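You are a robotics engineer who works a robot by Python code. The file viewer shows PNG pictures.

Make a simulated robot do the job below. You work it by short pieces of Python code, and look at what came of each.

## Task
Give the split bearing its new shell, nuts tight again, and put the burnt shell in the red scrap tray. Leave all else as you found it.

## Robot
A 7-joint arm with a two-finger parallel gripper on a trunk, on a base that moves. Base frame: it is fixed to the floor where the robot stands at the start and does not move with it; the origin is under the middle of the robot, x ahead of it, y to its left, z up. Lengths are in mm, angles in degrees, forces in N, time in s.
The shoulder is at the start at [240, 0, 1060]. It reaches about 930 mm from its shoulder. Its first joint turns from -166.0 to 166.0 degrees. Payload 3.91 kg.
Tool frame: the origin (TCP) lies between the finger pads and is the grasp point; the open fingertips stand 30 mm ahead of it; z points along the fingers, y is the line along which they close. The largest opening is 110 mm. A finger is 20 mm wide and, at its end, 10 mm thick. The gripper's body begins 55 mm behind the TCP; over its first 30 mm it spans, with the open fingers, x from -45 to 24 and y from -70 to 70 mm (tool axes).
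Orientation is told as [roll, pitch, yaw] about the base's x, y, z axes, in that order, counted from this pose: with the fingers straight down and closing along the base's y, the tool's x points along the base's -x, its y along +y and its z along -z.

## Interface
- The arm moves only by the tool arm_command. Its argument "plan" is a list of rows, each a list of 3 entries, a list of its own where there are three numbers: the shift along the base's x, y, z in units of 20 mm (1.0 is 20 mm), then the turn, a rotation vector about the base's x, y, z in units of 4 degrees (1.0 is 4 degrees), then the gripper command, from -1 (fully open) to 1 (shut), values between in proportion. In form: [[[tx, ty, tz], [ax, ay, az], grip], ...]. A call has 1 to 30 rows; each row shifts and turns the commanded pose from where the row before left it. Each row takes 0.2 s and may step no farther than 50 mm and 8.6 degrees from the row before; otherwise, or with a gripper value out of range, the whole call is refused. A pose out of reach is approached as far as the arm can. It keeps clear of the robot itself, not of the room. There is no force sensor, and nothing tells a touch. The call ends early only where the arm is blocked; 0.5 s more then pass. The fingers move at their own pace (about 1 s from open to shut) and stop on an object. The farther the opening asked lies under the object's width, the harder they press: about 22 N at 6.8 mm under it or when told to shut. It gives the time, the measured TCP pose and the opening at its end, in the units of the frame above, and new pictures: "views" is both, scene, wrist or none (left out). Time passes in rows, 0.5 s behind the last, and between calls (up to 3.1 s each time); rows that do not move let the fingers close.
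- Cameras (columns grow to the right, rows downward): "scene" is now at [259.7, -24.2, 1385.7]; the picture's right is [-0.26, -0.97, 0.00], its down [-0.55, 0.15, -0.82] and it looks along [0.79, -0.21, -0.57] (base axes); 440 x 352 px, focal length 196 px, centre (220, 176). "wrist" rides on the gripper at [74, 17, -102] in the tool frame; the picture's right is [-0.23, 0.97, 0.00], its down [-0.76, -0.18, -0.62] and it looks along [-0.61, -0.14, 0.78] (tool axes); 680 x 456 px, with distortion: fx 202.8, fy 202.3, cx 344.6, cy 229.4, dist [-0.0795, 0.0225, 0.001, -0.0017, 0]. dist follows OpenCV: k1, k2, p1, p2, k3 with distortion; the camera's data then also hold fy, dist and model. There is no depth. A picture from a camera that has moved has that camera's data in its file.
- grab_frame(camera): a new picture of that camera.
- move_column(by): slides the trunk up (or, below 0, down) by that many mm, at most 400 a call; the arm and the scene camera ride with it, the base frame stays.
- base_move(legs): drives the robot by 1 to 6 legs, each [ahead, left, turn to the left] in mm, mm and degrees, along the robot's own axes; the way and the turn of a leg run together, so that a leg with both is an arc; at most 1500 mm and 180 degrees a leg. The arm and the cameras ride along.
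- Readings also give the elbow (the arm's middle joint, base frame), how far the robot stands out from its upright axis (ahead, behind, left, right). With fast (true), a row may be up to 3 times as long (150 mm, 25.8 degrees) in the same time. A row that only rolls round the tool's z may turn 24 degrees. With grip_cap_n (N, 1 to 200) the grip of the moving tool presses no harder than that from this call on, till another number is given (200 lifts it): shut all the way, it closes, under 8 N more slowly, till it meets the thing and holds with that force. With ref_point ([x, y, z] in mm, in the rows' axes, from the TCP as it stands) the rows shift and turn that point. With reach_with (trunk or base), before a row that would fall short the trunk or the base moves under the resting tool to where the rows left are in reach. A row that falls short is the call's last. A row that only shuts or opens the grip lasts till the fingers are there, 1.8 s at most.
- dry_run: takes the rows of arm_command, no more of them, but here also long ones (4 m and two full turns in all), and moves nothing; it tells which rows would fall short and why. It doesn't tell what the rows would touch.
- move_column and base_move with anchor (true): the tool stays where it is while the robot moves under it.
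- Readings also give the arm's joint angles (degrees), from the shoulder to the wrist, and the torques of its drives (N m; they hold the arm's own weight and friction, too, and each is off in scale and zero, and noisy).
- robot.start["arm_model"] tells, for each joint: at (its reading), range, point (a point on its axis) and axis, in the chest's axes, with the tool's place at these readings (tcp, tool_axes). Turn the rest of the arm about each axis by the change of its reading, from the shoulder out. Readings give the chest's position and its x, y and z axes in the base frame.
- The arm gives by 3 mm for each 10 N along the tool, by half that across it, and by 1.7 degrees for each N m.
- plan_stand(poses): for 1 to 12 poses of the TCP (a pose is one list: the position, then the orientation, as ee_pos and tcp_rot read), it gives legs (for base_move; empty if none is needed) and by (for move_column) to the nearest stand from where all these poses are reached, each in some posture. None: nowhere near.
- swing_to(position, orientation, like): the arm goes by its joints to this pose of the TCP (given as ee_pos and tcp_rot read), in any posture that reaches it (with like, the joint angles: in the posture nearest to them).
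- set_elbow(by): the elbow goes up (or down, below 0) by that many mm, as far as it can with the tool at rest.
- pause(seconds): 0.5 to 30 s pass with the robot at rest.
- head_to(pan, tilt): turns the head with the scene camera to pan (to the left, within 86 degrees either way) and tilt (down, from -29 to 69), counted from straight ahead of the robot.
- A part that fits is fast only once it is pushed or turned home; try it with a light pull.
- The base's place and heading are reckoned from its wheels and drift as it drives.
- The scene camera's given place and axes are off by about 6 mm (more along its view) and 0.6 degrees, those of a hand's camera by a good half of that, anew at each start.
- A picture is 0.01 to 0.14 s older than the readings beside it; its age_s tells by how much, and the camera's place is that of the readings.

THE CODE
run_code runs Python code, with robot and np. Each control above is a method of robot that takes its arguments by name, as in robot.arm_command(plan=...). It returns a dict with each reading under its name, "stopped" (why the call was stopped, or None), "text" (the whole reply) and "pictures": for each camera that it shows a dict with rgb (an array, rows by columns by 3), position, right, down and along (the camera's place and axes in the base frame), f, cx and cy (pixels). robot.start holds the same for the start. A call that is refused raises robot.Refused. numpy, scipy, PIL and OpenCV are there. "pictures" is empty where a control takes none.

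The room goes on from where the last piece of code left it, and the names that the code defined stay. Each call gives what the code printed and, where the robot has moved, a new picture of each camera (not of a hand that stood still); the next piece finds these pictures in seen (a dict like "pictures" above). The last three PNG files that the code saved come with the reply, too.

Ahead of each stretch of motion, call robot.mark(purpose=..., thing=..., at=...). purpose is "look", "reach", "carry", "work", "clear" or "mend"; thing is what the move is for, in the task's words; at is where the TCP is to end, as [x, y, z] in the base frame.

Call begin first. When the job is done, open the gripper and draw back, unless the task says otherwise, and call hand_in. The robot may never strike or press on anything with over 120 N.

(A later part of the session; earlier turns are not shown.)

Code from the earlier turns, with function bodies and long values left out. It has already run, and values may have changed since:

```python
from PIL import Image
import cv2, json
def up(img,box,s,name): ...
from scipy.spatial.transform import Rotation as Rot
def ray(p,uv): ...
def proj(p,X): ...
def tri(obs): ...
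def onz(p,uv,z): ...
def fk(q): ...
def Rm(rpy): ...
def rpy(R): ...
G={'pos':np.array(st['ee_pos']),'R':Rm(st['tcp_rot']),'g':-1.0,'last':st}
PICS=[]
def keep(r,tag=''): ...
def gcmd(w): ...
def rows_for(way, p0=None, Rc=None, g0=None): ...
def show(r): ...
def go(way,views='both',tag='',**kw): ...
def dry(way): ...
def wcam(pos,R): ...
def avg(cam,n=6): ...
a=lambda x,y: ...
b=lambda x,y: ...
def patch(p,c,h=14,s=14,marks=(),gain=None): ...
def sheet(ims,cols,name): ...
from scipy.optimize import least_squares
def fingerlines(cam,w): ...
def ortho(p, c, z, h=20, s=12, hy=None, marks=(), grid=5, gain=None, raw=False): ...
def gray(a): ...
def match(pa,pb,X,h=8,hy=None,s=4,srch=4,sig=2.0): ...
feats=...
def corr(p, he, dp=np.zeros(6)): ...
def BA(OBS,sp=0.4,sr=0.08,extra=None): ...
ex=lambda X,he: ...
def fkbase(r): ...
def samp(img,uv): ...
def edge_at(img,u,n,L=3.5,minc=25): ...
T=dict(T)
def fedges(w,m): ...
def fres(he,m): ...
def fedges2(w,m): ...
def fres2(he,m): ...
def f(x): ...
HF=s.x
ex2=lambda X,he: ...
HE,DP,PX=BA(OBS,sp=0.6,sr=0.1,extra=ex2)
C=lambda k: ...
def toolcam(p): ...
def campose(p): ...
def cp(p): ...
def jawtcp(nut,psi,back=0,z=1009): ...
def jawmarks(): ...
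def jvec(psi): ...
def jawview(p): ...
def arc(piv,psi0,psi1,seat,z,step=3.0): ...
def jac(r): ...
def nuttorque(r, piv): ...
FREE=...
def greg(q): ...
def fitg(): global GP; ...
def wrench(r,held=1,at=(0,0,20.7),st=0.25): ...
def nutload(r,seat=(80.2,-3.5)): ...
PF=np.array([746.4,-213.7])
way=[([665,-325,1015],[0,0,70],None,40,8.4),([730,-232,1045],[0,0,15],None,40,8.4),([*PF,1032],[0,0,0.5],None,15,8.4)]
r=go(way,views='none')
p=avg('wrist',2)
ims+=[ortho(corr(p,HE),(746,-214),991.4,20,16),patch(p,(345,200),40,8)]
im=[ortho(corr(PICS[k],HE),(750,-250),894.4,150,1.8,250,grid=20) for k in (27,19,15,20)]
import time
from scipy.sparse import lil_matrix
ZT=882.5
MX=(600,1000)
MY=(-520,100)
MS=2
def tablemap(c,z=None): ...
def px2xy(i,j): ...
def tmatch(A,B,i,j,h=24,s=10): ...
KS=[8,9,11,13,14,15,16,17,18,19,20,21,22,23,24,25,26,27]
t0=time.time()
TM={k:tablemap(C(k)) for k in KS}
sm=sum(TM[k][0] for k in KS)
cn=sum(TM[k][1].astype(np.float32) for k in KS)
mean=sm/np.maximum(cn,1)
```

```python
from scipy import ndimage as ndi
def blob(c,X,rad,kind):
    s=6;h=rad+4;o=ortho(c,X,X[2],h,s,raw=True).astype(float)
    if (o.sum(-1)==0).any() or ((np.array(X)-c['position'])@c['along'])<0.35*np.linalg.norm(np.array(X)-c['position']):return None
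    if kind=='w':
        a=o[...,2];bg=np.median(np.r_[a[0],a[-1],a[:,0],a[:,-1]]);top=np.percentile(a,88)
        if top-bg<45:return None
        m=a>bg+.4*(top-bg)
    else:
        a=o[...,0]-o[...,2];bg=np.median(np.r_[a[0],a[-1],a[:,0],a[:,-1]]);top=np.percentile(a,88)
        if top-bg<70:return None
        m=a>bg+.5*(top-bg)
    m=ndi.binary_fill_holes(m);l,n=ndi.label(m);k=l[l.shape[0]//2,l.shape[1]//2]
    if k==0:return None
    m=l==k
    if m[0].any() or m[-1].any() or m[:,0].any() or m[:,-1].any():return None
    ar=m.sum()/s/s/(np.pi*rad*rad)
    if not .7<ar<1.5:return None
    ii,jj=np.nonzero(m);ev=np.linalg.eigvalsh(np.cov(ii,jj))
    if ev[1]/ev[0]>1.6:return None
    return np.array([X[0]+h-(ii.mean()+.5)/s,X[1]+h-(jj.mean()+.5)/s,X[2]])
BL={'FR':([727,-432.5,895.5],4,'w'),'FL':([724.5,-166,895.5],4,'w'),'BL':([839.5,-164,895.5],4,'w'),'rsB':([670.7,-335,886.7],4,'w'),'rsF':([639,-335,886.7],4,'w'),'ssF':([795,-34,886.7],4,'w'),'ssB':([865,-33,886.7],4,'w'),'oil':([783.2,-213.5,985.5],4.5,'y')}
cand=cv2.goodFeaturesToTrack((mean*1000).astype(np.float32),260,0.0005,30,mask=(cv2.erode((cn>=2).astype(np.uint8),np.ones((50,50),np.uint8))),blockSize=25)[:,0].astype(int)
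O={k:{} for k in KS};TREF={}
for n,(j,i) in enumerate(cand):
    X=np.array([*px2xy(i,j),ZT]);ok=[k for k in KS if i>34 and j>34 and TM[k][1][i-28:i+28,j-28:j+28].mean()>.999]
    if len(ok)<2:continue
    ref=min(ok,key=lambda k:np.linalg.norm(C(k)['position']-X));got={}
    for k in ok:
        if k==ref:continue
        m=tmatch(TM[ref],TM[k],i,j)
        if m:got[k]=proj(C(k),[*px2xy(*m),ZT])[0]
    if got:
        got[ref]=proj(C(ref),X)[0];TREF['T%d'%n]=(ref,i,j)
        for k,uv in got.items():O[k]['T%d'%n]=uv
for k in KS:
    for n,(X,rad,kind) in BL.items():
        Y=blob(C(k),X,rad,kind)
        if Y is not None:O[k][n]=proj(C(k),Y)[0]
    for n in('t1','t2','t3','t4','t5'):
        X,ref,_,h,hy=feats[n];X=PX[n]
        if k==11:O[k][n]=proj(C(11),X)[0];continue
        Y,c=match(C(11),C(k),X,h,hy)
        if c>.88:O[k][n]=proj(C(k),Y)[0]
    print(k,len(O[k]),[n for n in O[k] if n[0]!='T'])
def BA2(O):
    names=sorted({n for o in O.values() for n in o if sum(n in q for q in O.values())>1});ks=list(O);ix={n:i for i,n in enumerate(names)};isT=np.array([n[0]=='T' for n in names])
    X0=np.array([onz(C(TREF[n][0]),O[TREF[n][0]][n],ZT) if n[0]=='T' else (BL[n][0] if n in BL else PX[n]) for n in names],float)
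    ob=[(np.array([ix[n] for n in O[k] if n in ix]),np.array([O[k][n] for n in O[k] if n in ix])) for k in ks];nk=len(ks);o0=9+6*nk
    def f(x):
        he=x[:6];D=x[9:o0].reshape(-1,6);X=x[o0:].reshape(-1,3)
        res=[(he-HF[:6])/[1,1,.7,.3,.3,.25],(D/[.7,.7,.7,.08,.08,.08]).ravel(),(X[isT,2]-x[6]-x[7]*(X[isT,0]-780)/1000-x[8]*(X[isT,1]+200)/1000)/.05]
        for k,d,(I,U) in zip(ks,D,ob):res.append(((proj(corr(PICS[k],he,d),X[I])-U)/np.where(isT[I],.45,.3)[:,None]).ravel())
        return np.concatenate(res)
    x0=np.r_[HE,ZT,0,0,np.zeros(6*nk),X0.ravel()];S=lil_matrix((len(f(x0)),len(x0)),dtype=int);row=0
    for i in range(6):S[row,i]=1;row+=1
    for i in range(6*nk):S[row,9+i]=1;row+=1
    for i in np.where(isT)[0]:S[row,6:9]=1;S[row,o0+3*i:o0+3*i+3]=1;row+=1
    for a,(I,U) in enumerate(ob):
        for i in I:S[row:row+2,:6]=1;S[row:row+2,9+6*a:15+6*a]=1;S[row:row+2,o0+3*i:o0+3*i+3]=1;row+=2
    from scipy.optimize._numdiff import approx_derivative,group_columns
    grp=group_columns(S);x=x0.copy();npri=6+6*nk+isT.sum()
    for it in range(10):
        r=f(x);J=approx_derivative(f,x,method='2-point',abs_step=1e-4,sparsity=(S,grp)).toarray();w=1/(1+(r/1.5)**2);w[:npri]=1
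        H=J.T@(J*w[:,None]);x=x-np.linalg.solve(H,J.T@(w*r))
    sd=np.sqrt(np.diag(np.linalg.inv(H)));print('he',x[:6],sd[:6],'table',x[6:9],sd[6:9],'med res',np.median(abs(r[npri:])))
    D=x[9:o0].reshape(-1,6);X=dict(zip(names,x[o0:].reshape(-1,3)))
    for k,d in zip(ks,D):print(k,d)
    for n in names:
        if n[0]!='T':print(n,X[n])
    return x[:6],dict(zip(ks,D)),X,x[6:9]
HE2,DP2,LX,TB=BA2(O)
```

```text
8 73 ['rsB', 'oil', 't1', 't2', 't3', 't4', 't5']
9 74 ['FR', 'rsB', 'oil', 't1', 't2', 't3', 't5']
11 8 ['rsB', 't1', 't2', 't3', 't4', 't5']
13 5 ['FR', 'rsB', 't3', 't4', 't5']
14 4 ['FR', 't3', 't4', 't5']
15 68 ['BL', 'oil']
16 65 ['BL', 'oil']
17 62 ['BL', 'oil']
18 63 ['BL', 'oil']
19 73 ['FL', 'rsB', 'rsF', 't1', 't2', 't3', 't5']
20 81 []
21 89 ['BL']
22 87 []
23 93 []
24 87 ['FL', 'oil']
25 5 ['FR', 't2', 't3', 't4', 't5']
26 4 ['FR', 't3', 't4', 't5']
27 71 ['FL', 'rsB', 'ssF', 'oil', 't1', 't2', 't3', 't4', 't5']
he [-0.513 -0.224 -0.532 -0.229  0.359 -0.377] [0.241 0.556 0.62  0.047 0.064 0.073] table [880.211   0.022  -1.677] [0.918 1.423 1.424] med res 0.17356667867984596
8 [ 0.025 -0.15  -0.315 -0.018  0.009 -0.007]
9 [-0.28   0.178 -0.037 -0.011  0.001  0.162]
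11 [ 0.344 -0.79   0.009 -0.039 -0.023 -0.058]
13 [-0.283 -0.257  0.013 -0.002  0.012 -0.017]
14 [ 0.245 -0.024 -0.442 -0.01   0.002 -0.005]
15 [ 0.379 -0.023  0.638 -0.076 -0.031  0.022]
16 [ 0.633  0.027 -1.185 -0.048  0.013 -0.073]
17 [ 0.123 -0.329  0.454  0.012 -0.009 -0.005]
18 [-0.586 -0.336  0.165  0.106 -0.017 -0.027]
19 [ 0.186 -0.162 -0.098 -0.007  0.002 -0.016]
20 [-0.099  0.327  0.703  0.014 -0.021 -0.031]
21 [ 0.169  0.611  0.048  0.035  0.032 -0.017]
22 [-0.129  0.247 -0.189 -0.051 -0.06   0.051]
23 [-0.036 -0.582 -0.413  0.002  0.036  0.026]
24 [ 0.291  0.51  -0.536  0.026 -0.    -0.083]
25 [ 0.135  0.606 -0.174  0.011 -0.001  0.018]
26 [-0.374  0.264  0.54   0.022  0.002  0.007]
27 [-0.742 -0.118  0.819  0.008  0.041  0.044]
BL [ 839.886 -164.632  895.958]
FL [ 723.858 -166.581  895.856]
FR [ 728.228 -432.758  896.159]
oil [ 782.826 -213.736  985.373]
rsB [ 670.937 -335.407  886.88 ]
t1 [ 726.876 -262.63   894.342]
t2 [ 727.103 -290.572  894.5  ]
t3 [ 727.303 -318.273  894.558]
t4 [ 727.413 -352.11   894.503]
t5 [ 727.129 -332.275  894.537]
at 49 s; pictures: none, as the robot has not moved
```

```python
HE=HE2;DP=dict(DP2);TC=corr(T,HE);ZT=TB[0];print(TC['position'])
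TM={k:tablemap(C(k)) for k in KS}
for n in('t1','t2','t3','t4','t5'):PX[n]=LX[n]
for n in BL:
    if n in LX:BL[n]=(list(LX[n]),)+BL[n][1:]
USEBL=['BL','FL','FR','rsB','oil']
def locate(k,verbose=True):
    p=PICS[k];c=corr(p,HE);B=tablemap(c);Xs=[];Us=[];Ws=[]
    for n,(ref,i,j) in TREF.items():
        m=tmatch(TM[ref],B,i,j)
        if m:Xs.append([*px2xy(i,j),ZT]);Us.append(proj(c,[*px2xy(*m),ZT])[0]);Ws.append(.45)
    for n in USEBL:
        Y=blob(c,*BL[n])
        if Y is not None:Xs.append(BL[n][0]);Us.append(proj(c,Y)[0]);Ws.append(.3)
    for n in('t1','t2','t3','t4','t5'):
        Y,cc=match(C(11),c,PX[n],*feats[n][3:])
        if cc>.88:Xs.append(PX[n]);Us.append(proj(c,Y)[0]);Ws.append(.3)
    d=np.zeros(6)
    if Xs:
        Xs=np.array(Xs);Us=np.array(Us);Ws=np.array(Ws)[:,None]
        for it in range(4):
            e=(proj(corr(p,HE,d),Xs)-Us)/Ws;w=np.sqrt(1/(1+(e/1.5)**2))
            d=least_squares(lambda d:np.r_[d/[.55,.55,.55,.05,.05,.05],((proj(corr(p,HE,d),Xs)-Us)/Ws*w).ravel()],d).x
    DP[k]=d;t,R=tcp(k)
    if verbose:print('  located',k,'n',len(Xs),t.round(2),rpy(R).round(2),'cmd-true',(G['pos']-t).round(2))
    return t,R
def tcp(k):
    c=C(k);M=np.c_[c['right'],c['down'],c['along']];R=M@np.c_[TC['right'],TC['down'],TC['along']].T
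    return c['position']-R@TC['position'],R
CMD={8:[795,-275,1070],9:[730,-275,1052],11:[655,-328,985],13:[654,-346,950],14:[654.2,-347,921],15:[723,-122,1028],16:[713.36,-122.76,1009.75],17:[722.57,-137.41,1009.75],18:[698.87,-150.77,1009.75],19:[668.64,-196.81,1009.75],20:[883.95,-136.33,1009.75],25:[654.2,-347,935],26:[653.6,-346.6,950],27:[746.4,-213.7,1032]}
for k,c in CMD.items():print(k,(tcp(k)[0]-c).round(2),rpy(tcp(k)[1]).round(2))
locate(27)
def hexpts(x,y,z,th,af=17):
    a=np.radians(th+60*np.arange(7));r=af/np.sqrt(3);return np.c_[x+r*np.cos(a),y+r*np.sin(a),np.full(7,z)]
def hexfit(c,x,y,z,th,skip=(),af=17.,verbose=True):
    v=np.array([x,y,th,af],float)
    for it in range(3):
        P=hexpts(v[0],v[1],z,v[2],v[3]);E=[]
        for i in range(6):
            if i in skip:continue
            for t in np.linspace(.2,.8,5):
                X=P[i]*(1-t)+P[i+1]*t;u=proj(c,X)[0];tn=proj(c,X+(P[i+1]-P[i])*.01)[0]-u;n=np.array([-tn[1],tn[0]]);n/=np.linalg.norm(n)
                if (proj(c,[v[0],v[1],z])[0]-u)@n>0:n=-n
                ts=np.linspace(-2.5,2.5,51);g=samp(c['rgb'],u+ts[:,None]*n)[:,0];dg=-np.gradient(ndi.gaussian_filter1d(g,4));j=dg.argmax()
                if 3<j<47 and dg[j]>.8:E.append((i,onz(c,u+ts[j]*n,z)))
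        def f(v):
            return np.r_[[((X[:2]-v[:2])@[np.cos(np.radians(v[2]+30+60*i)),np.sin(np.radians(v[2]+30+60*i))]-v[3]/2)/.15 for i,X in E],(v[3]-af)/.3]
        s=least_squares(f,v,loss='soft_l1');v=s.x
    if verbose:print('  hex',v.round(2),'n',len(E),'rms',(np.std(s.fun)*.15).round(2))
    return v
for k in(9,15,16,27):hexfit(C(k),746,-214,991.2,.5,skip=(2,3) if k==15 else ())
for k in(8,9,15,17):hexfit(C(k),820,-213,991.2,.5)
```

```text
[  74.41    16.616 -101.877]
code16:7: RuntimeWarning: overflow encountered in cast
  out=cv2.remap(p['rgb'],uv[:,0].reshape(X.shape).astype(np.float32),uv[:,1].reshape(X.shape).astype(np.float32),cv2.INTER_CUBIC)
8 [-0.9   0.64 -0.91] [-0.05 -0.23 90.32]
9 [-1.27 -1.71 -0.26] [  0.06   0.16 179.91]
11 [-2.55 -1.75 -0.5 ] [  0.33   0.01 -90.06]
13 [-0.54 -1.18 -0.03] [ 0.05 -0.21 89.67]
14 [-0.85 -1.23 -1.01] [ 0.08 -0.2  90.13]
15 [-1.26  0.67 -0.96] [  0.33  -0.   105.61]
16 [ 0.08 -1.5  -1.67] [  0.27  -0.04 105.26]
17 [-0.61 -0.34 -0.98] [  0.31  -0.08 105.09]
18 [-1.32  0.06 -2.  ] [  0.12  -0.55 125.1 ]
19 [-0.66 -0.04 -1.05] [  0.03  -0.32 165.26]
20 [-0.01 -0.13 -0.14] [ 0.3   0.08 44.98]
25 [ 0.93 -1.04 -0.05] [ 0.29 -0.24 90.45]
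26 [-0.58 -1.87 -0.95] [ 0.17 -0.2  90.39]
27 [-0.34  0.07 -2.24] [-0.2   0.09  0.19]
  located 27 n 71 [ 746.05 -213.67 1029.77] [-0.19  0.08  0.17] cmd-true [ 0.35 -0.03  2.23]
  hex [ 745.96 -214.49    2.1    17.19] n 30 rms 0.17
  hex [ 745.65 -214.17    0.13   17.35] n 20 rms 0.08
  hex [ 745.87 -214.22    1.72   17.2 ] n 30 rms 0.06
  hex [ 745.55 -214.05    0.32   17.63] n 30 rms 0.16
  hex [ 819.53 -213.39    2.75   17.92] n 30 rms 0.3
  hex [ 819.83 -213.24    0.08   17.28] n 30 rms 0.11
  hex [ 819.45 -213.08    0.47   17.22] n 25 rms 0.24
  hex [ 819.6  -213.03    1.58   17.27] n 30 rms 0.19
at 49 s; pictures: none, as the robot has not moved
```

```python
import warnings;warnings.filterwarnings('ignore')
SF=np.array([745.75,-214.2]);SB=np.array([819.6,-213.15])
def roll(dpsi,g=None,dz=0,step=23.5):
    n=int(np.ceil(abs(dpsi)/step));g=G['g'] if g is None else g
    return [[[0,0,dz/n/20],[0,0,dpsi/n/4],g] for i in range(n)]
def send(rows,views='none',quiet=False,**kw):
    r=robot.arm_command(plan=rows,views=views,**kw);G['last']=r
    for t,a,g in rows:
        G['pos']=G['pos']+np.array(t)*20;G['R']=Rot.from_rotvec(np.radians(np.array(a)*4)).as_matrix()@G['R'];G['g']=g
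    if r['stopped']:print(r['text']);raise RuntimeError('stopped')
    if not quiet:show(r)
    return r
def grip(g):return [[[0,0,0],[0,0,0],g]]
def shot(n=1,loc=True):
    ims=[]
    for i in range(n):
        p=robot.grab_frame(camera='wrist')['pictures']['wrist'];ims.append(p['rgb'].astype(float))
    p=dict(p);p['rgb']=np.clip(np.mean(ims,0)+.5,0,255).astype(np.uint8);p['open']=G['last']['opening'];p['cmd']=G['pos'].copy();p['ee']=np.array(G['last']['ee_pos']);p['rot']=np.array(G['last']['tcp_rot']);PICS.append(p);k=len(PICS)-1
    if loc:locate(k)
    return k
def load(r,held=0):
    w,R=wrench(r,held,(0,0,26));print('  F',w[:3].round(1),'Tz %.2f'%w[5]);return w
fitg()
r=go([([746.1,-214.1,1016.2],[0,0,.6],None,8)],views='none');load(r);k=shot()
ims=[patch(PICS[k],(345,200),36,8)]
robot.mark(purpose='work',thing='near nut, unscrew',at=[746.1,-214.1,1017.4])
r=send(grip(gcmd(8)));load(r)
k=shot();ims.append(patch(PICS[k],(345,200),36,8))
r=send(roll(180,dz=.75));load(r)
k=shot();ims.append(patch(PICS[k],(345,200),36,8))
sheet(ims,3,'a.png')
```

```text
[ 7.981 13.111  5.329 22.135 11.907  1.302  0.    -0.014 -0.029  0.017  0.008  0.018  0.     0.231  0.104  0.073  0.084  0.04  -0.014 -0.063] 0.9440350293968173
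t 49.9 pos [746.5, -213.2, 1015.1] rot [-0.2, 0.0, 0.3] open 27.5 stopped None
  q [-80.8, 101.6, 74.1, 108.2, 73.5, 101.0, 148.5] tau [0.42, 14.22, -8.43, -1.63, 0.01, -0.04, -0.12] elbow [428.0, -58.8, 1140.3] chest [234.4, -398.1, 1059.6]
  err [ 0.4  0.9 -1.1] [-0.2   -0.002 -0.3  ]
  F [-0.3 -0.9  0.1] Tz 0.06
  located 28 n 61 [ 745.42 -213.57 1015.23] [-0.12  0.    0.31] cmd-true [ 0.68 -0.53  0.97]
t 50.6 pos [746.3, -213.4, 1015.0] rot [-0.2, 0.0, 0.3] open 16.7 stopped None
  q [-80.8, 101.6, 74.0, 108.3, 73.5, 101.0, 148.4] tau [-0.09, 13.69, -8.32, -2.2, 0.27, 0.16, -0.1] elbow [428.0, -58.8, 1140.3] chest [234.4, -398.2, 1059.6]
  F [ 0.   0.9 -0.1] Tz 0.03
  located 29 n 63 [ 745.49 -214.42 1015.02] [-0.11  0.09  0.29] cmd-true [0.61 0.32 1.18]
t 52.7 pos [747.6, -213.9, 1017.1] rot [0.1, 0.0, -179.3] open 16.3 stopped None
  q [-82.8, 110.9, 80.4, 108.2, 67.1, 92.0, -28.9] tau [-0.61, 12.77, -6.83, -1.85, -0.22, 0.61, -0.08] elbow [413.4, -73.7, 1197.1] chest [235.3, -398.4, 1060.5]
  F [-3.7 -0.  -2.9] Tz 0.02
  located 30 n 73 [ 746.32 -213.91 1015.86] [   0.15    0.05 -179.33] cmd-true [-0.22 -0.19  1.09]
at 53 s; pictures: scene, wrist, a.png
```

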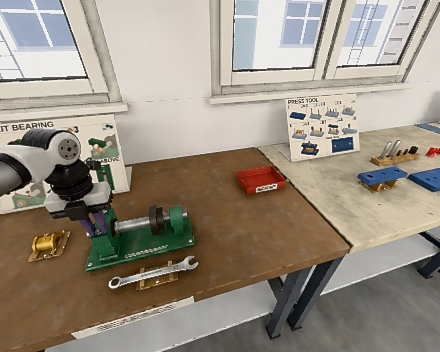

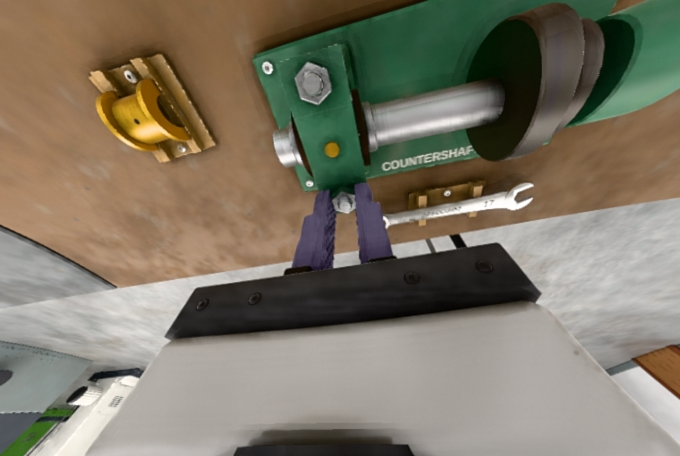

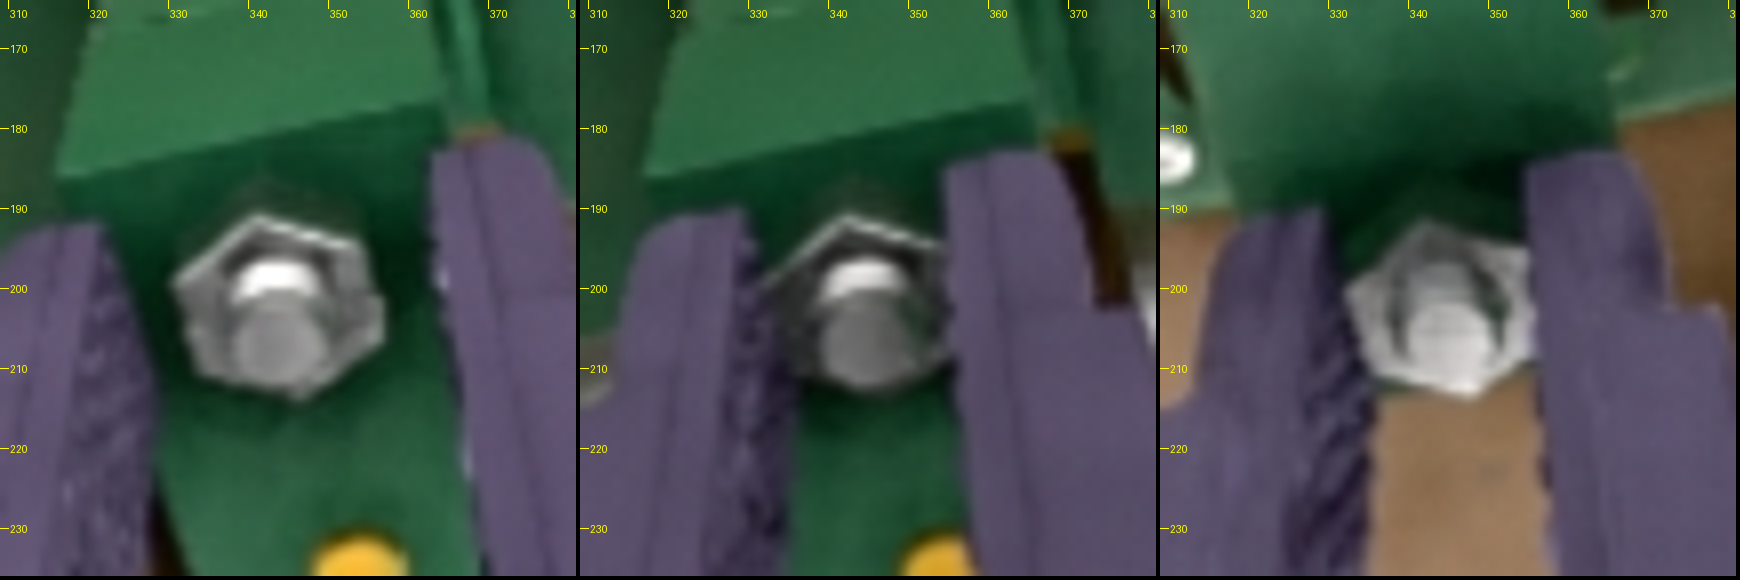

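```python
r=send(roll(120,dz=.5)+grip(gcmd(25))+roll(-300,gcmd(25)));load(r)
k=shot(2);ims=[patch(PICS[28],(345,200),24,12),patch(PICS[k],(345,200),24,12)]
hexfit(C(28),*SF,991.2,.5);hexfit(C(k),*SF,991.2,.5)
sheet(ims,3,'a.png')
```

```text
t 57.3 pos [747.4, -213.5, 1017.5] rot [-0.1, -0.1, 0.4] open 25.5 stopped None
  q [-81.0, 102.5, 74.5, 108.2, 72.9, 100.2, 148.5] tau [0.52, 13.59, -8.23, -1.98, 0.1, 0.07, -0.08] elbow [425.0, -62.6, 1146.8] chest [236.1, -398.6, 1059.5]
  F [ 0.3 -0.2 -0.5] Tz 0.01
  located 31 n 60 [ 745.88 -214.31 1016.73] [-0.08 -0.09  0.42] cmd-true [0.22 0.21 0.72]
  hex [ 745.56 -214.19    0.94   17.59] n 30 rms 0.27
  hex [ 746.33 -214.37   -0.09   17.71] n 30 rms 0.12
at 57 s; pictures: scene, wrist, a.png
```

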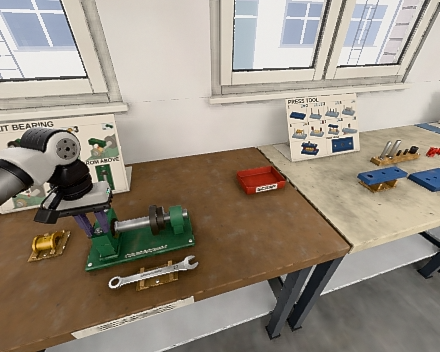

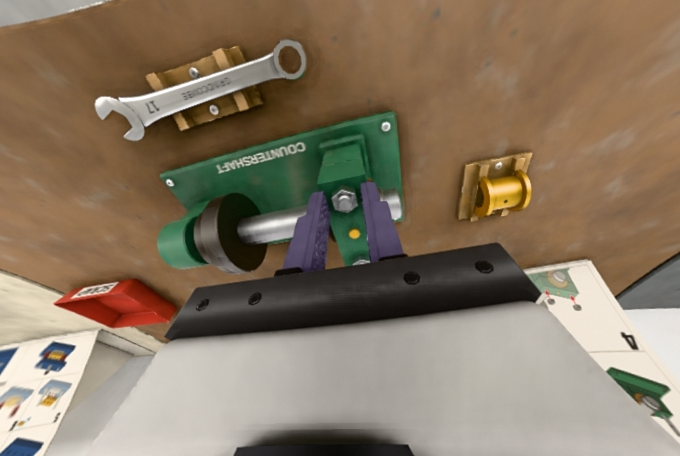

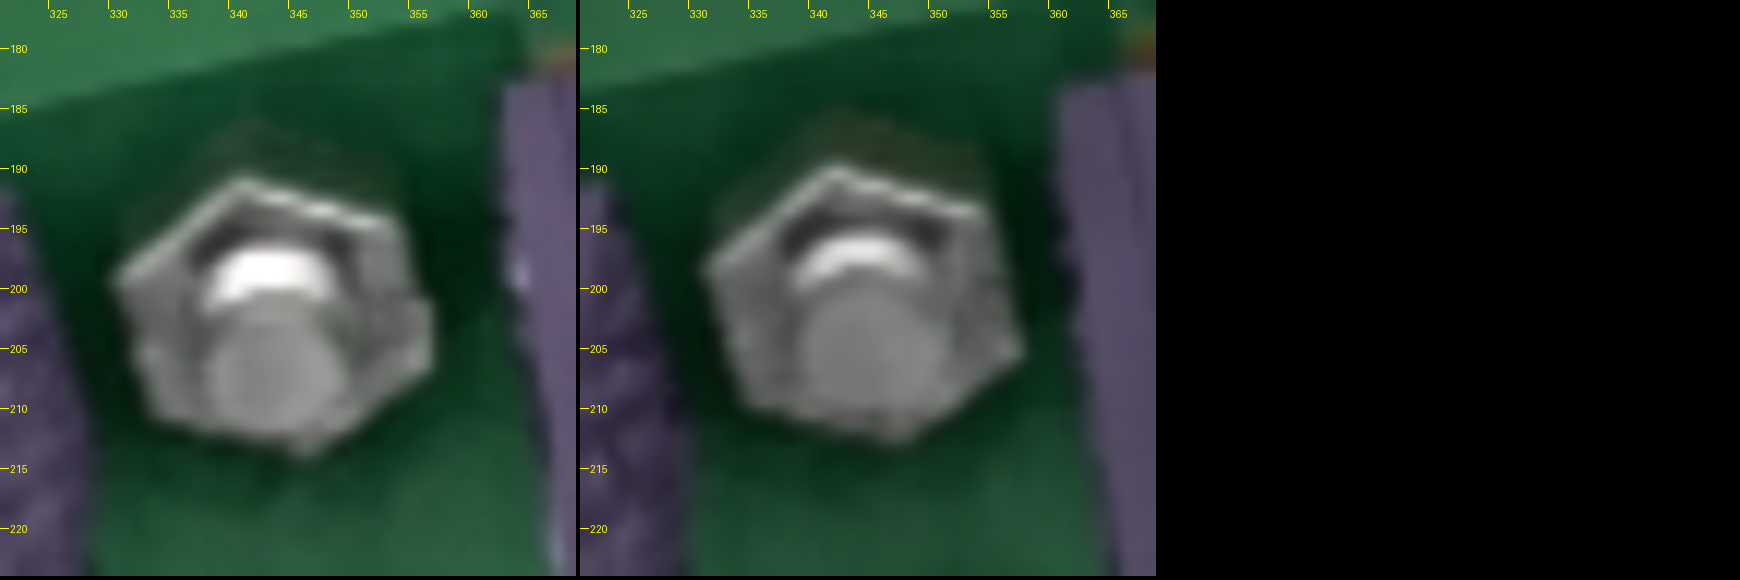

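```python
def nutz(k,S,zg,th=.5,verbose=False):
    c=C(k);v=hexfit(c,*S,zg,th,af=17.5,verbose=verbose);d=np.array([S[0],S[1],zg])-c['position'];sl=d[:2]/-d[2]
    return zg+((v[:2]-S)@sl)/(sl@sl),v
print(nutz(28,SF,991.4),nutz(31,SF,992.7))
zn=992.7;ims=[];turnF=360
for i in range(3):
    r=send(grip(gcmd(8))+roll(300,gcmd(8),dz=1.25),quiet=True);print('open',r['opening']);load(r);turnF+=300
    r=send(grip(gcmd(25))+roll(-300,gcmd(25)),quiet=True)
    k=shot(2);z,v=nutz(k,SF,zn+1.25);print(turnF,'nut top',round(z,2),'expected',round(zn+1.25,2),v);ims.append(patch(PICS[k],(345,200),24,12))
    if z<zn+.5:break
    zn+=1.25
sheet(ims,3,'a.png')
```

```text
(np.float64(990.9144217945656), array([ 745.454, -214.165,    0.802,   17.585])) (np.float64(992.1792108808725), array([ 745.432, -214.177,    0.134,   17.519]))
open 16.6
  F [ 4.  -0.9  0.1] Tz 0.05
  located 32 n 67 [ 745.84 -214.49 1018.65] [-0.11 -0.11  0.13] cmd-true [0.26 0.39 0.05]
660 nut top 993.8 expected 993.95 [ 745.666 -214.156    0.695   17.596]
open 16.5
  F [-4.1 -0.1 -3.6] Tz 0.02
  located 33 n 65 [ 746.19 -214.69 1018.81] [-0.05 -0.05  0.29] cmd-true [-0.09  0.59  1.14]
960 nut top 994.93 expected 995.2 [ 745.586 -214.179    1.11    17.538]
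open 16.7
  F [-1.2 -0.1 -0.6] Tz 0.05
  located 34 n 65 [ 745.54 -214.19 1020.58] [-0.15 -0.14  0.27] cmd-true [0.56 0.09 0.62]
1260 nut top 996.11 expected 996.45 [ 745.545 -214.154    1.736   17.577]
at 79 s; pictures: scene, wrist, a.png
```

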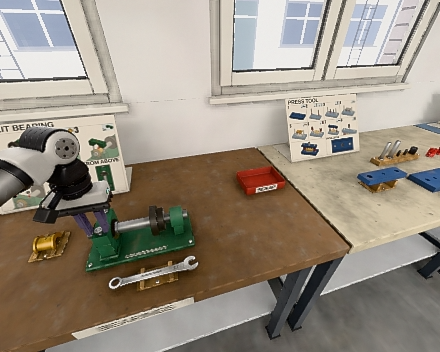

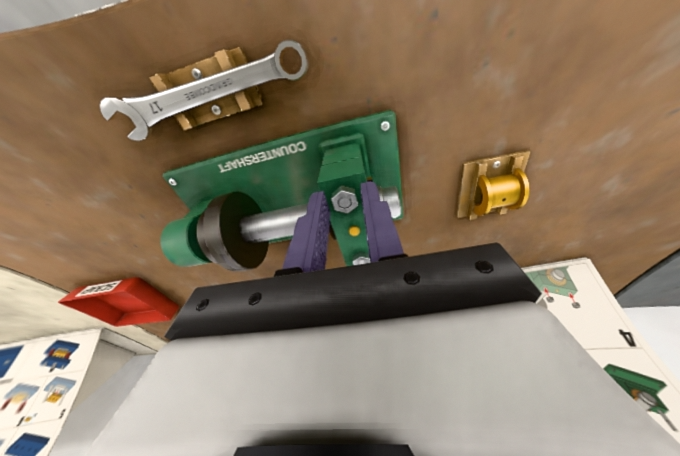

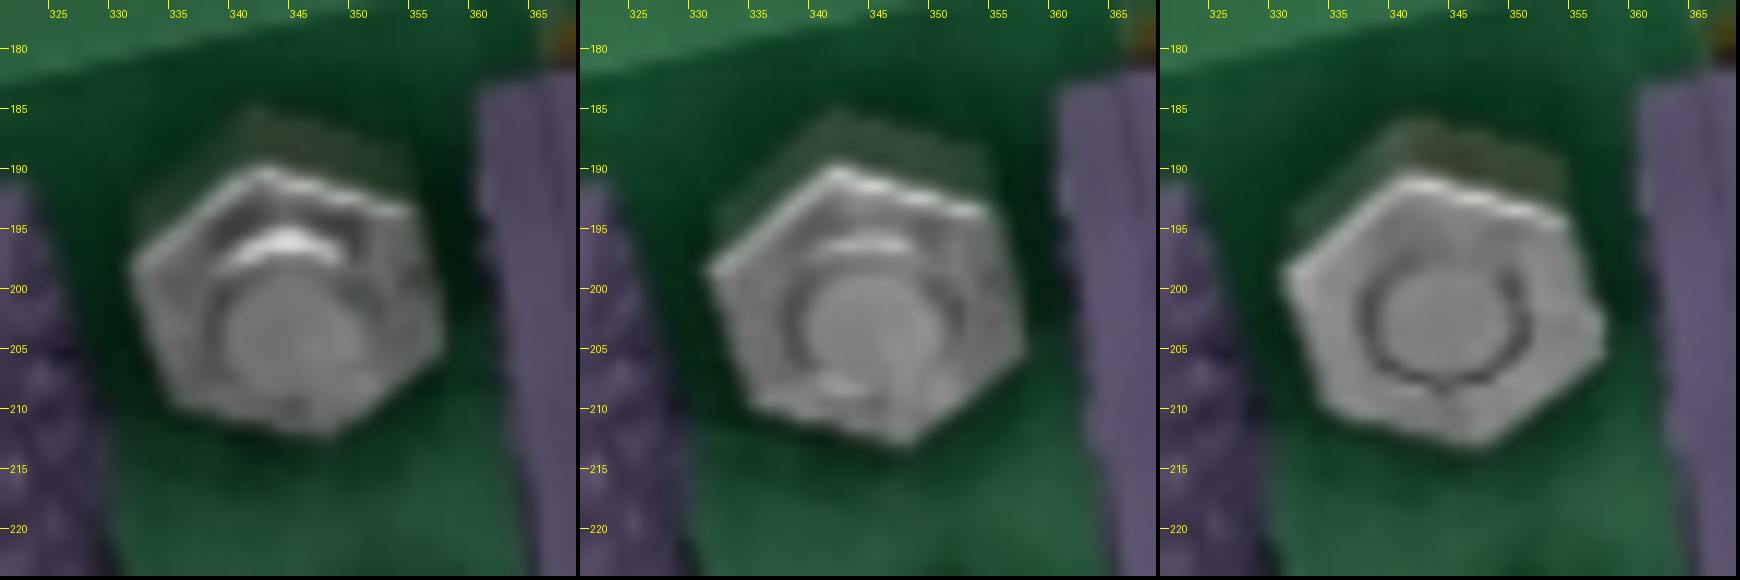

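```python
ims=[]
for i in range(4):
    r=send(grip(gcmd(8))+roll(300,gcmd(8),dz=1.25),quiet=True);print('open',r['opening']);load(r);turnF+=300
    r=send(grip(gcmd(25))+roll(-300,gcmd(25),dz=-.8 if i==0 else 0),quiet=True)
    k=shot(2);z,v=nutz(k,SF,zn+1.25);print(turnF,'nut top',round(z,2),'expected',round(zn+1.25,2),v);ims.append(patch(PICS[k],(345,200),24,10))
    if z<zn+.4:break
    zn+=1.25
sheet(ims,4,'a.png')
```

```text
open 16.6
  F [0.8 0.  0. ] Tz 0.02
  located 35 n 67 [ 745.88 -214.24 1020.24] [-0.11 -0.11  0.17] cmd-true [0.22 0.14 1.41]
1560 nut top 997.2 expected 997.7 [ 745.38  -214.463    1.465   17.45 ]
open 16.4
  F [ 0.1 -2.3 -0.1] Tz 0.03
  located 36 n 67 [ 745.85 -213.96 1022.02] [ 0.12 -0.02  0.29] cmd-true [ 0.25 -0.14  0.88]
1860 nut top 997.25 expected 998.95 [ 744.671 -214.284    0.93    17.26 ]
at 94 s; pictures: scene, wrist, a.png
```

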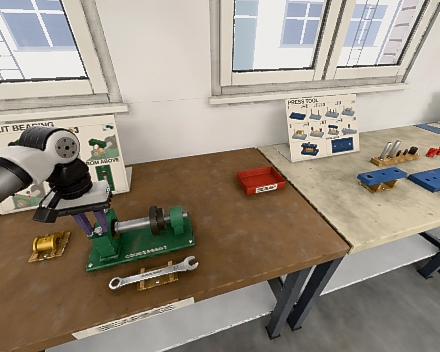

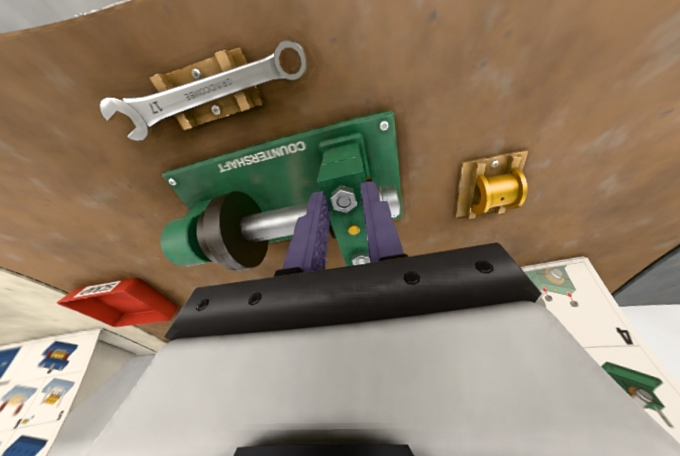

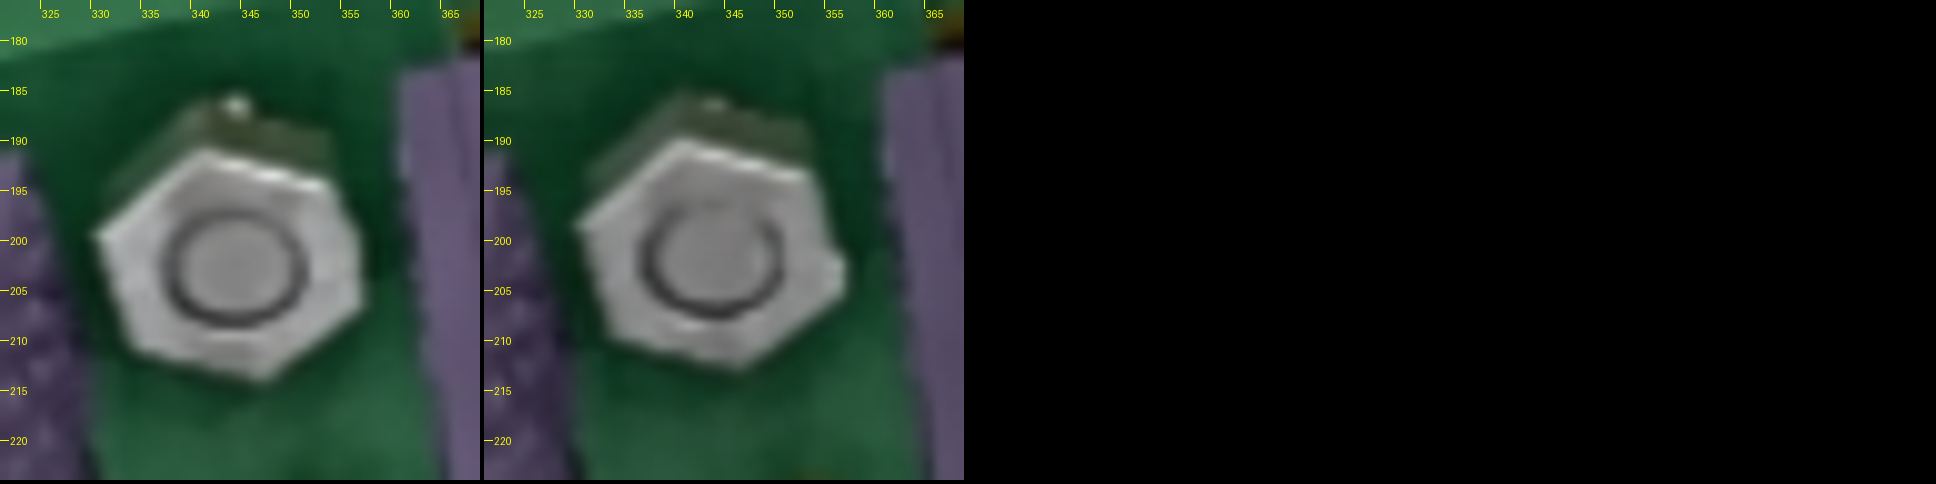

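```python
robot.mark(purpose='carry',thing='near nut',at=[700,-130,912])
r=send([[[0,0,-1.4/20],[0,0,0],gcmd(25)]]+grip(gcmd(8))+[[[0,0,1/20],[0,0,0],gcmd(8)]]*4);load(r)
k=shot(2);print(nutz(k,SF,1001));sheet([patch(PICS[k],(345,200),24,12)],1,'a.png')
```

```text
t 95.6 pos [746.0, -214.2, 1024.1] rot [0.0, 0.0, 0.4] open 16.6 stopped None
  q [-81.0, 103.7, 74.7, 107.9, 72.0, 99.9, 148.9] tau [0.0, 14.03, -8.53, -1.91, 0.0, -0.03, -0.06] elbow [428.9, -63.4, 1158.4] chest [235.3, -398.5, 1063.1]
  F [-1.  -0.3  0.3] Tz -0.00
  located 37 n 68 [ 746.11 -214.77 1023.64] [ 0.08 -0.02  0.33] cmd-true [-0.01  0.67  1.86]
(np.float64(1001.609818454139), array([ 746.075, -214.458,    1.389,   17.406]))
at 96 s; pictures: scene, wrist, a.png
```

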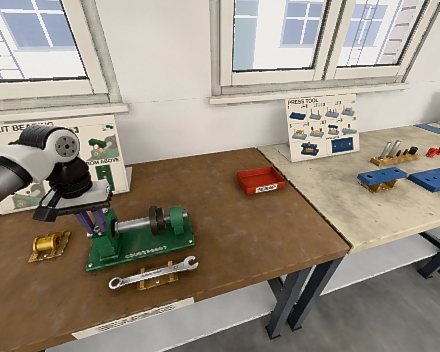

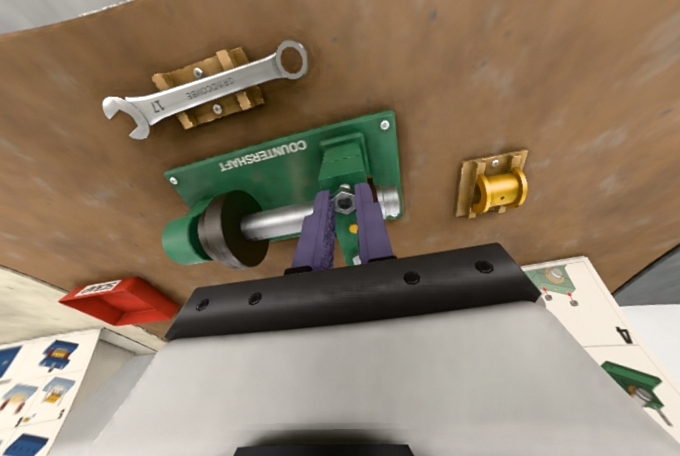

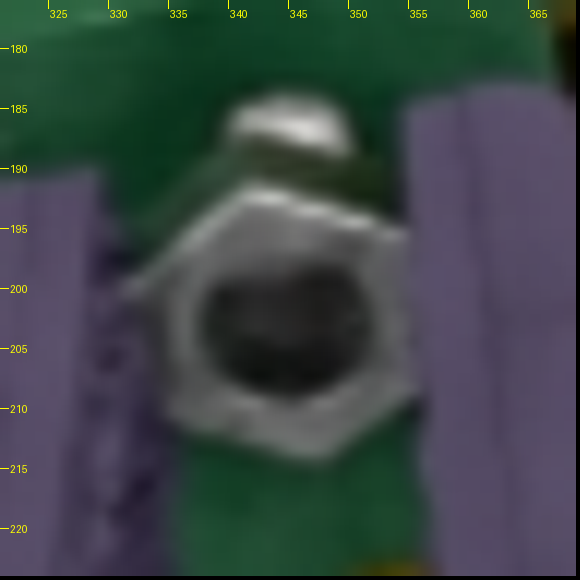

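```python
p0=G['pos'].copy()
r=go([(p0+[0,0,6],None,None,3),(p0+[0,0,16],None,None,10),([715,-160,1030],None,None,35),([700,-130,980],None,None,40),([700,-130,925],None,None,30),([700,-130,915],None,None,6)],views='none');load(r)
k=shot();t,R=tcp(k)
r=go([([700,-130,915-(t[2]-910.4)],None,None,2.5)],views='none');load(r)
robot.mark(purpose='clear',thing='near nut',at=[700,-130,950])
r=go([(None,None,gcmd(26),5),([700,-130,935],None,None,12)],views='none')
k=shot(2);N1K=k;N1=hexfit(C(k),700,-130,888.1,.5,af=17.4)
ims=[patch(PICS[k],(345,190),30,10)]
robot.mark(purpose='reach',thing='far nut',at=[819.9,-213,1015])
r=go([([715,-140,1000],None,None,40),([760,-165,1040],None,None,40),([819.9,-213,1040],None,None,40),([819.9,-213,1030],None,None,10)],views='none');FREE.append((r['joint angles'],r['joint torques']))
k=shot(2);print(nutz(k,SB,991.4));ims.append(patch(PICS[k],(345,190),30,10));ims.append(ortho(C(k),(765,-214),983,40,7.5));sheet(ims,3,'a.png')
```

```text
t 98.1 pos [700.3, -130.9, 916.0] rot [-0.1, 0.0, 0.4] open 16.6 stopped None
  q [-93.5, 93.1, 83.4, 112.7, 84.5, 94.9, 159.4] tau [0.15, 14.13, -8.81, -0.46, 0.12, -0.03, -0.09] elbow [349.8, -38.9, 1087.0] chest [235.4, -398.4, 1063.0]
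  err [ 0.3 -0.9  1. ] [-0.1   -0.001 -0.2  ]
  F [-0.2 -0.2  0.1] Tz 0.03
  located 38 n 22 [ 700.25 -130.43  914.22] [-0.02 -0.05  0.31] cmd-true [-0.25  0.43  0.78]
t 98.8 pos [700.4, -129.4, 911.6] rot [0.0, 0.0, 0.4] open 16.6 stopped None
  q [-93.5, 92.8, 83.7, 112.8, 84.9, 94.6, 159.4] tau [0.17, 13.6, -8.56, -0.28, 0.14, -0.05, -0.11] elbow [351.2, -38.9, 1084.0] chest [235.3, -398.4, 1063.1]
  err [0.4   0.6   0.417] [ 0.   0.  -0.2]
  F [-0.4 -0.4 -1. ] Tz 0.04
t 100.2 pos [700.6, -129.4, 935.5] rot [0.1, 0.0, 0.5] open 26.2 stopped None
  q [-93.3, 94.5, 81.4, 112.2, 82.6, 96.2, 159.5] tau [0.35, 14.4, -8.77, -1.05, -0.02, 0.08, -0.05] elbow [350.7, -39.6, 1096.7] chest [235.3, -398.5, 1063.1]
  err [0.6 0.6 0.5] [ 0.1    0.001 -0.1  ]
  located 39 n 31 [ 699.9  -130.53  933.51] [0.04 0.03 0.35] cmd-true [0.1  0.53 1.49]
  hex [ 699.94 -130.42    0.74   17.57] n 30 rms 0.1
t 102.0 pos [821.4, -213.7, 1028.5] rot [0.1, 0.0, 0.3] open 26.2 stopped None
  q [-69.6, 103.8, 77.8, 92.7, 75.3, 101.2, 153.0] tau [-0.06, 15.23, -8.81, -1.52, 0.12, -0.05, -0.06] elbow [493.0, -87.1, 1152.4] chest [235.3, -398.5, 1063.1]
  err [ 1.5 -0.7 -1.5] [ 0.1    0.001 -0.3  ]
  located 40 n 73 [ 820.91 -214.19 1028.43] [0.05 0.15 0.33] cmd-true [-1.01  1.19  1.57]
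(np.float64(991.1513923673563), array([ 819.529, -212.837,    0.316,   17.447]))
at 102 s; pictures: scene, wrist, a.png
```

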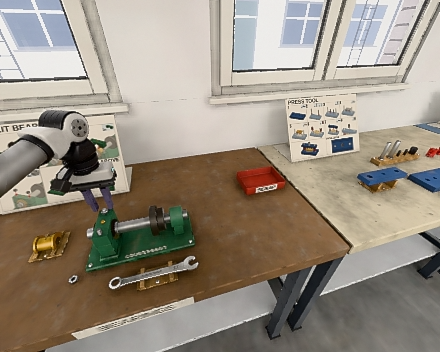

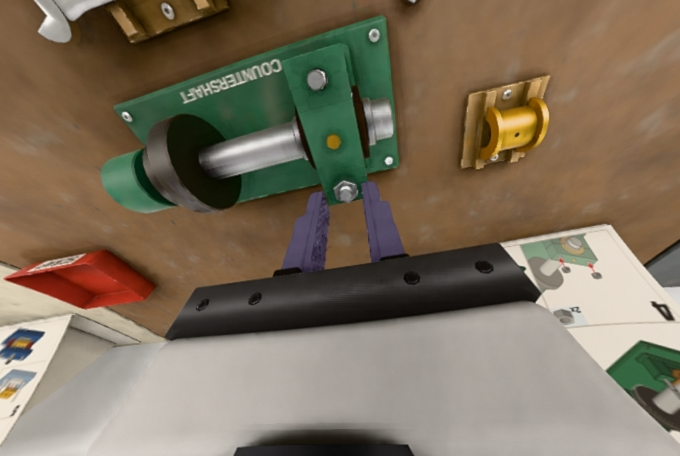

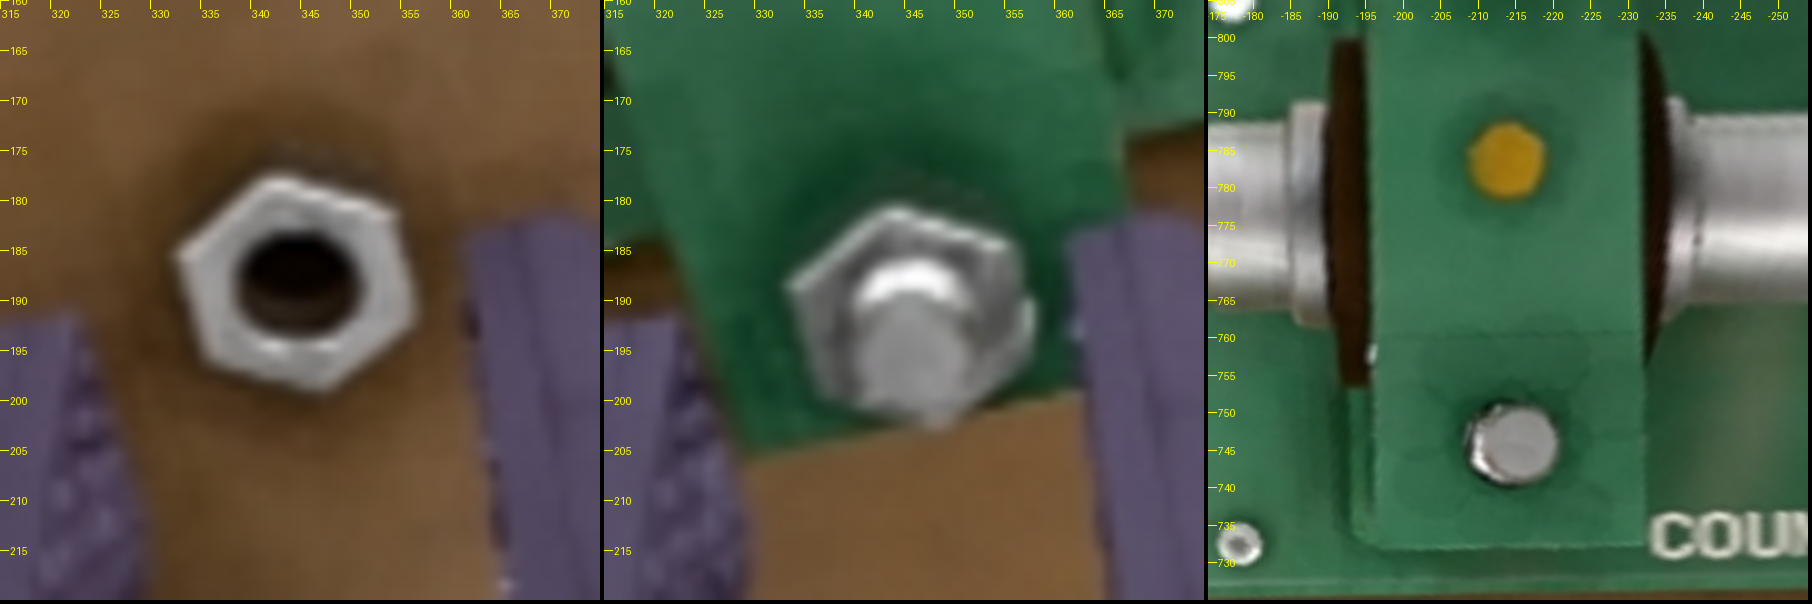

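```python
r=go([([819.4,-212.6,1016.3],None,None,8)],views='none');k=shot()
robot.mark(purpose='work',thing='far nut, unscrew',at=[819.4,-212.6,1022])
zn=991.4;turnB=60;ims=[]
for i in range(4):
    r=send(grip(gcmd(8))+roll(300,gcmd(8),dz=1.25),quiet=True);print('open',r['opening'],r['joint angles']);load(r);turnB+=300
    if r['opening']>17.6:raise RuntimeError('nut not following')
    r=send(grip(gcmd(25))+roll(-300,gcmd(25),dz=-.4 if i>1 else 0),quiet=True)
    k=shot(2);z,v=nutz(k,SB,zn+1.25);print(turnB,'nut top',round(z,2),'expected',round(zn+1.25,2),v);ims.append(patch(PICS[k],(345,200),24,10))
    if z<zn+.3:break
    zn+=1.25
sheet(ims,4,'a.png')
```

```text
t 102.8 pos [820.9, -212.8, 1014.2] rot [0.1, 0.0, 0.4] open 26.2 stopped None
  q [-70.2, 102.7, 78.6, 93.9, 76.3, 100.2, 152.8] tau [0.88, 15.41, -8.45, -1.84, 0.1, -0.06, -0.02] elbow [485.4, -83.2, 1149.3] chest [235.3, -398.5, 1063.1]
  err [ 1.5 -0.2 -2.1] [ 0.1    0.001 -0.2  ]
  located 41 n 67 [ 819.49 -212.56 1015.  ] [ 0.07 -0.01  0.35] cmd-true [-0.09 -0.04  1.3 ]
open 16.3 [-71.3, 110.8, 85.4, 93.8, 69.0, 92.8, -145.2]
  F [-2.3  0.5  2. ] Tz 0.07
  located 42 n 72 [ 819.04 -212.87 1015.63] [-0.12 -0.02  0.22] cmd-true [0.36 0.27 1.92]
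360 nut top 992.16 expected 992.65 [ 819.369 -212.813    0.466   17.433]
open 16.6 [-71.4, 110.8, 85.2, 93.8, 69.2, 93.0, -145.2]
  F [ 0.3 -2.5  1.6] Tz 0.04
  located 43 n 70 [ 818.58 -213.33 1016.86] [-0.05 -0.09  0.19] cmd-true [0.82 0.73 1.94]
660 nut top 993.74 expected 993.9 [ 819.564 -212.837    0.388   17.485]
open 16.2 [-71.6, 113.3, 87.2, 93.8, 66.8, 90.9, -144.2]
  F [-1.4 -2.7  1.8] Tz 0.02
  located 44 n 70 [ 819.98 -212.59 1018.73] [-0.13  0.01  0.13] cmd-true [-0.58 -0.01  0.92]
960 nut top 995.06 expected 995.15 [ 819.604 -212.881    1.33    17.477]
open 16.6 [-71.3, 111.1, 85.1, 93.5, 68.6, 93.1, -145.1]
  F [-2.2  0.9  0.1] Tz 0.05
  located 45 n 70 [ 819.12 -212.98 1020.1 ] [-0.17 -0.08  0.21] cmd-true [0.28 0.38 0.4 ]
1260 nut top 996.46 expected 996.4 [ 819.715 -212.801    1.162   17.51 ]
at 132 s; pictures: scene, wrist, a.png
```

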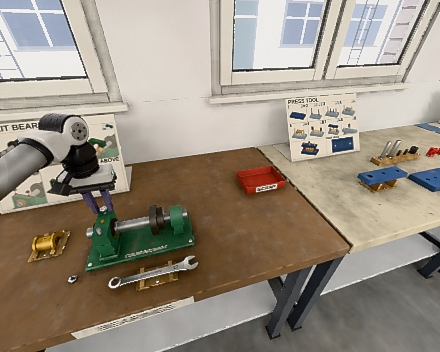

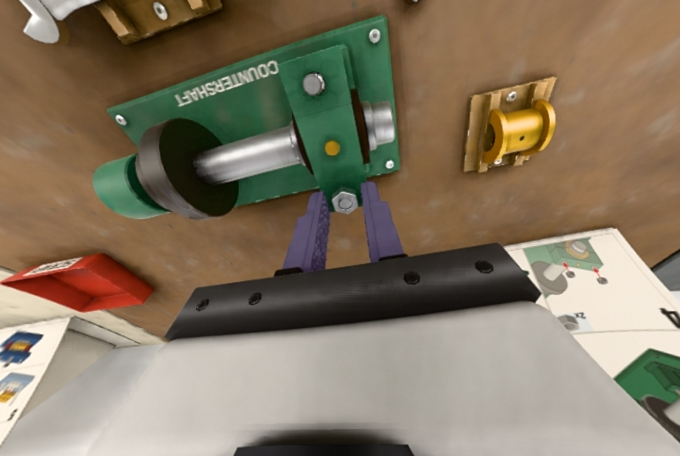

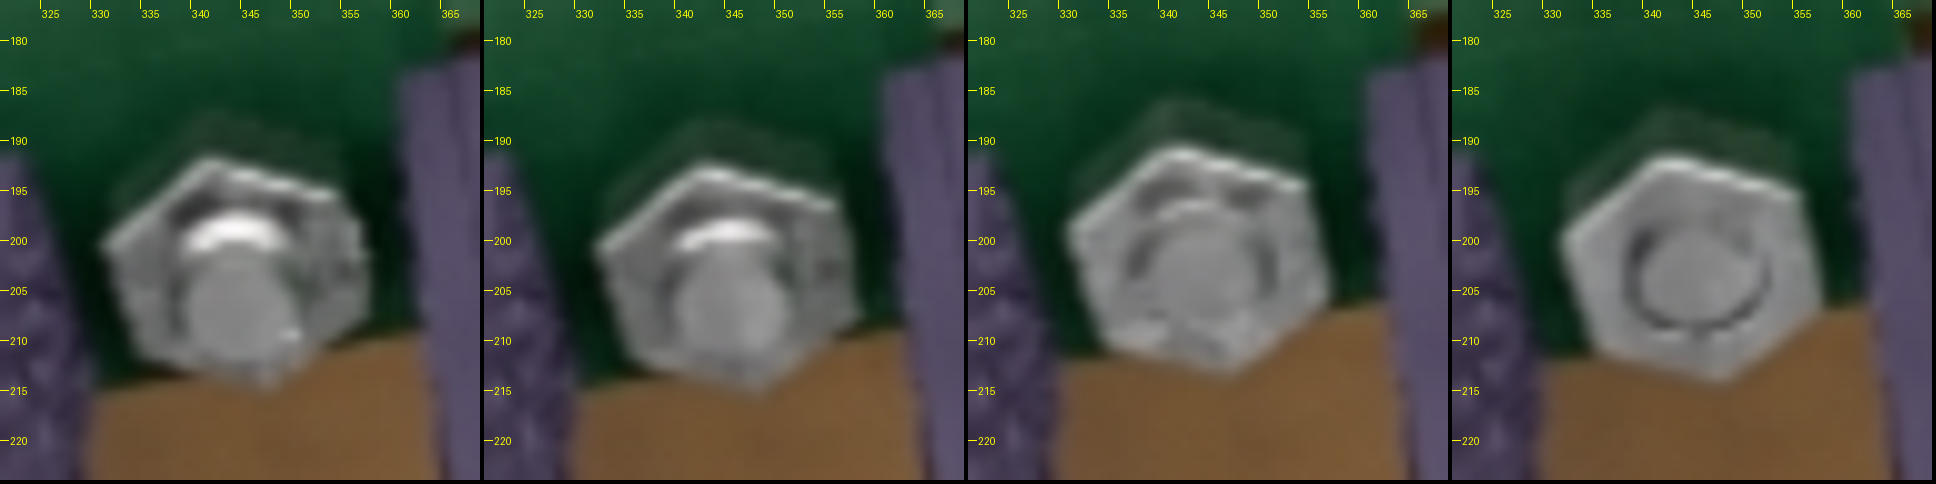

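```python
r=send(grip(gcmd(8))+roll(300,gcmd(8),dz=1.5)+[[[0,0,1/20],[0,0,0],gcmd(8)]]*3);load(r)
k=shot(2);print(nutz(k,SB,1001));sheet([patch(PICS[k],(345,200),24,12)],1,'a.png')
```

```text
t 136.6 pos [821.8, -212.6, 1025.0] rot [-0.1, -0.1, -59.5] open 16.4 stopped None
  q [-71.1, 110.8, 84.2, 92.8, 68.7, 94.4, -144.8] tau [0.07, 15.45, -8.7, -2.42, 0.02, -0.04, -0.03] elbow [481.9, -95.0, 1188.7] chest [235.5, -398.6, 1059.6]
  F [-1.  -0.3  0.2] Tz -0.04
  located 46 n 54 [ 819.58 -212.53 1024.84] [ -0.1   -0.13 -59.36] cmd-true [-0.18 -0.07  0.16]
(np.float64(1001.0434148667961), array([ 820.044, -213.035,   -1.576,   17.23 ]))
at 137 s; pictures: scene, wrist, a.png
```

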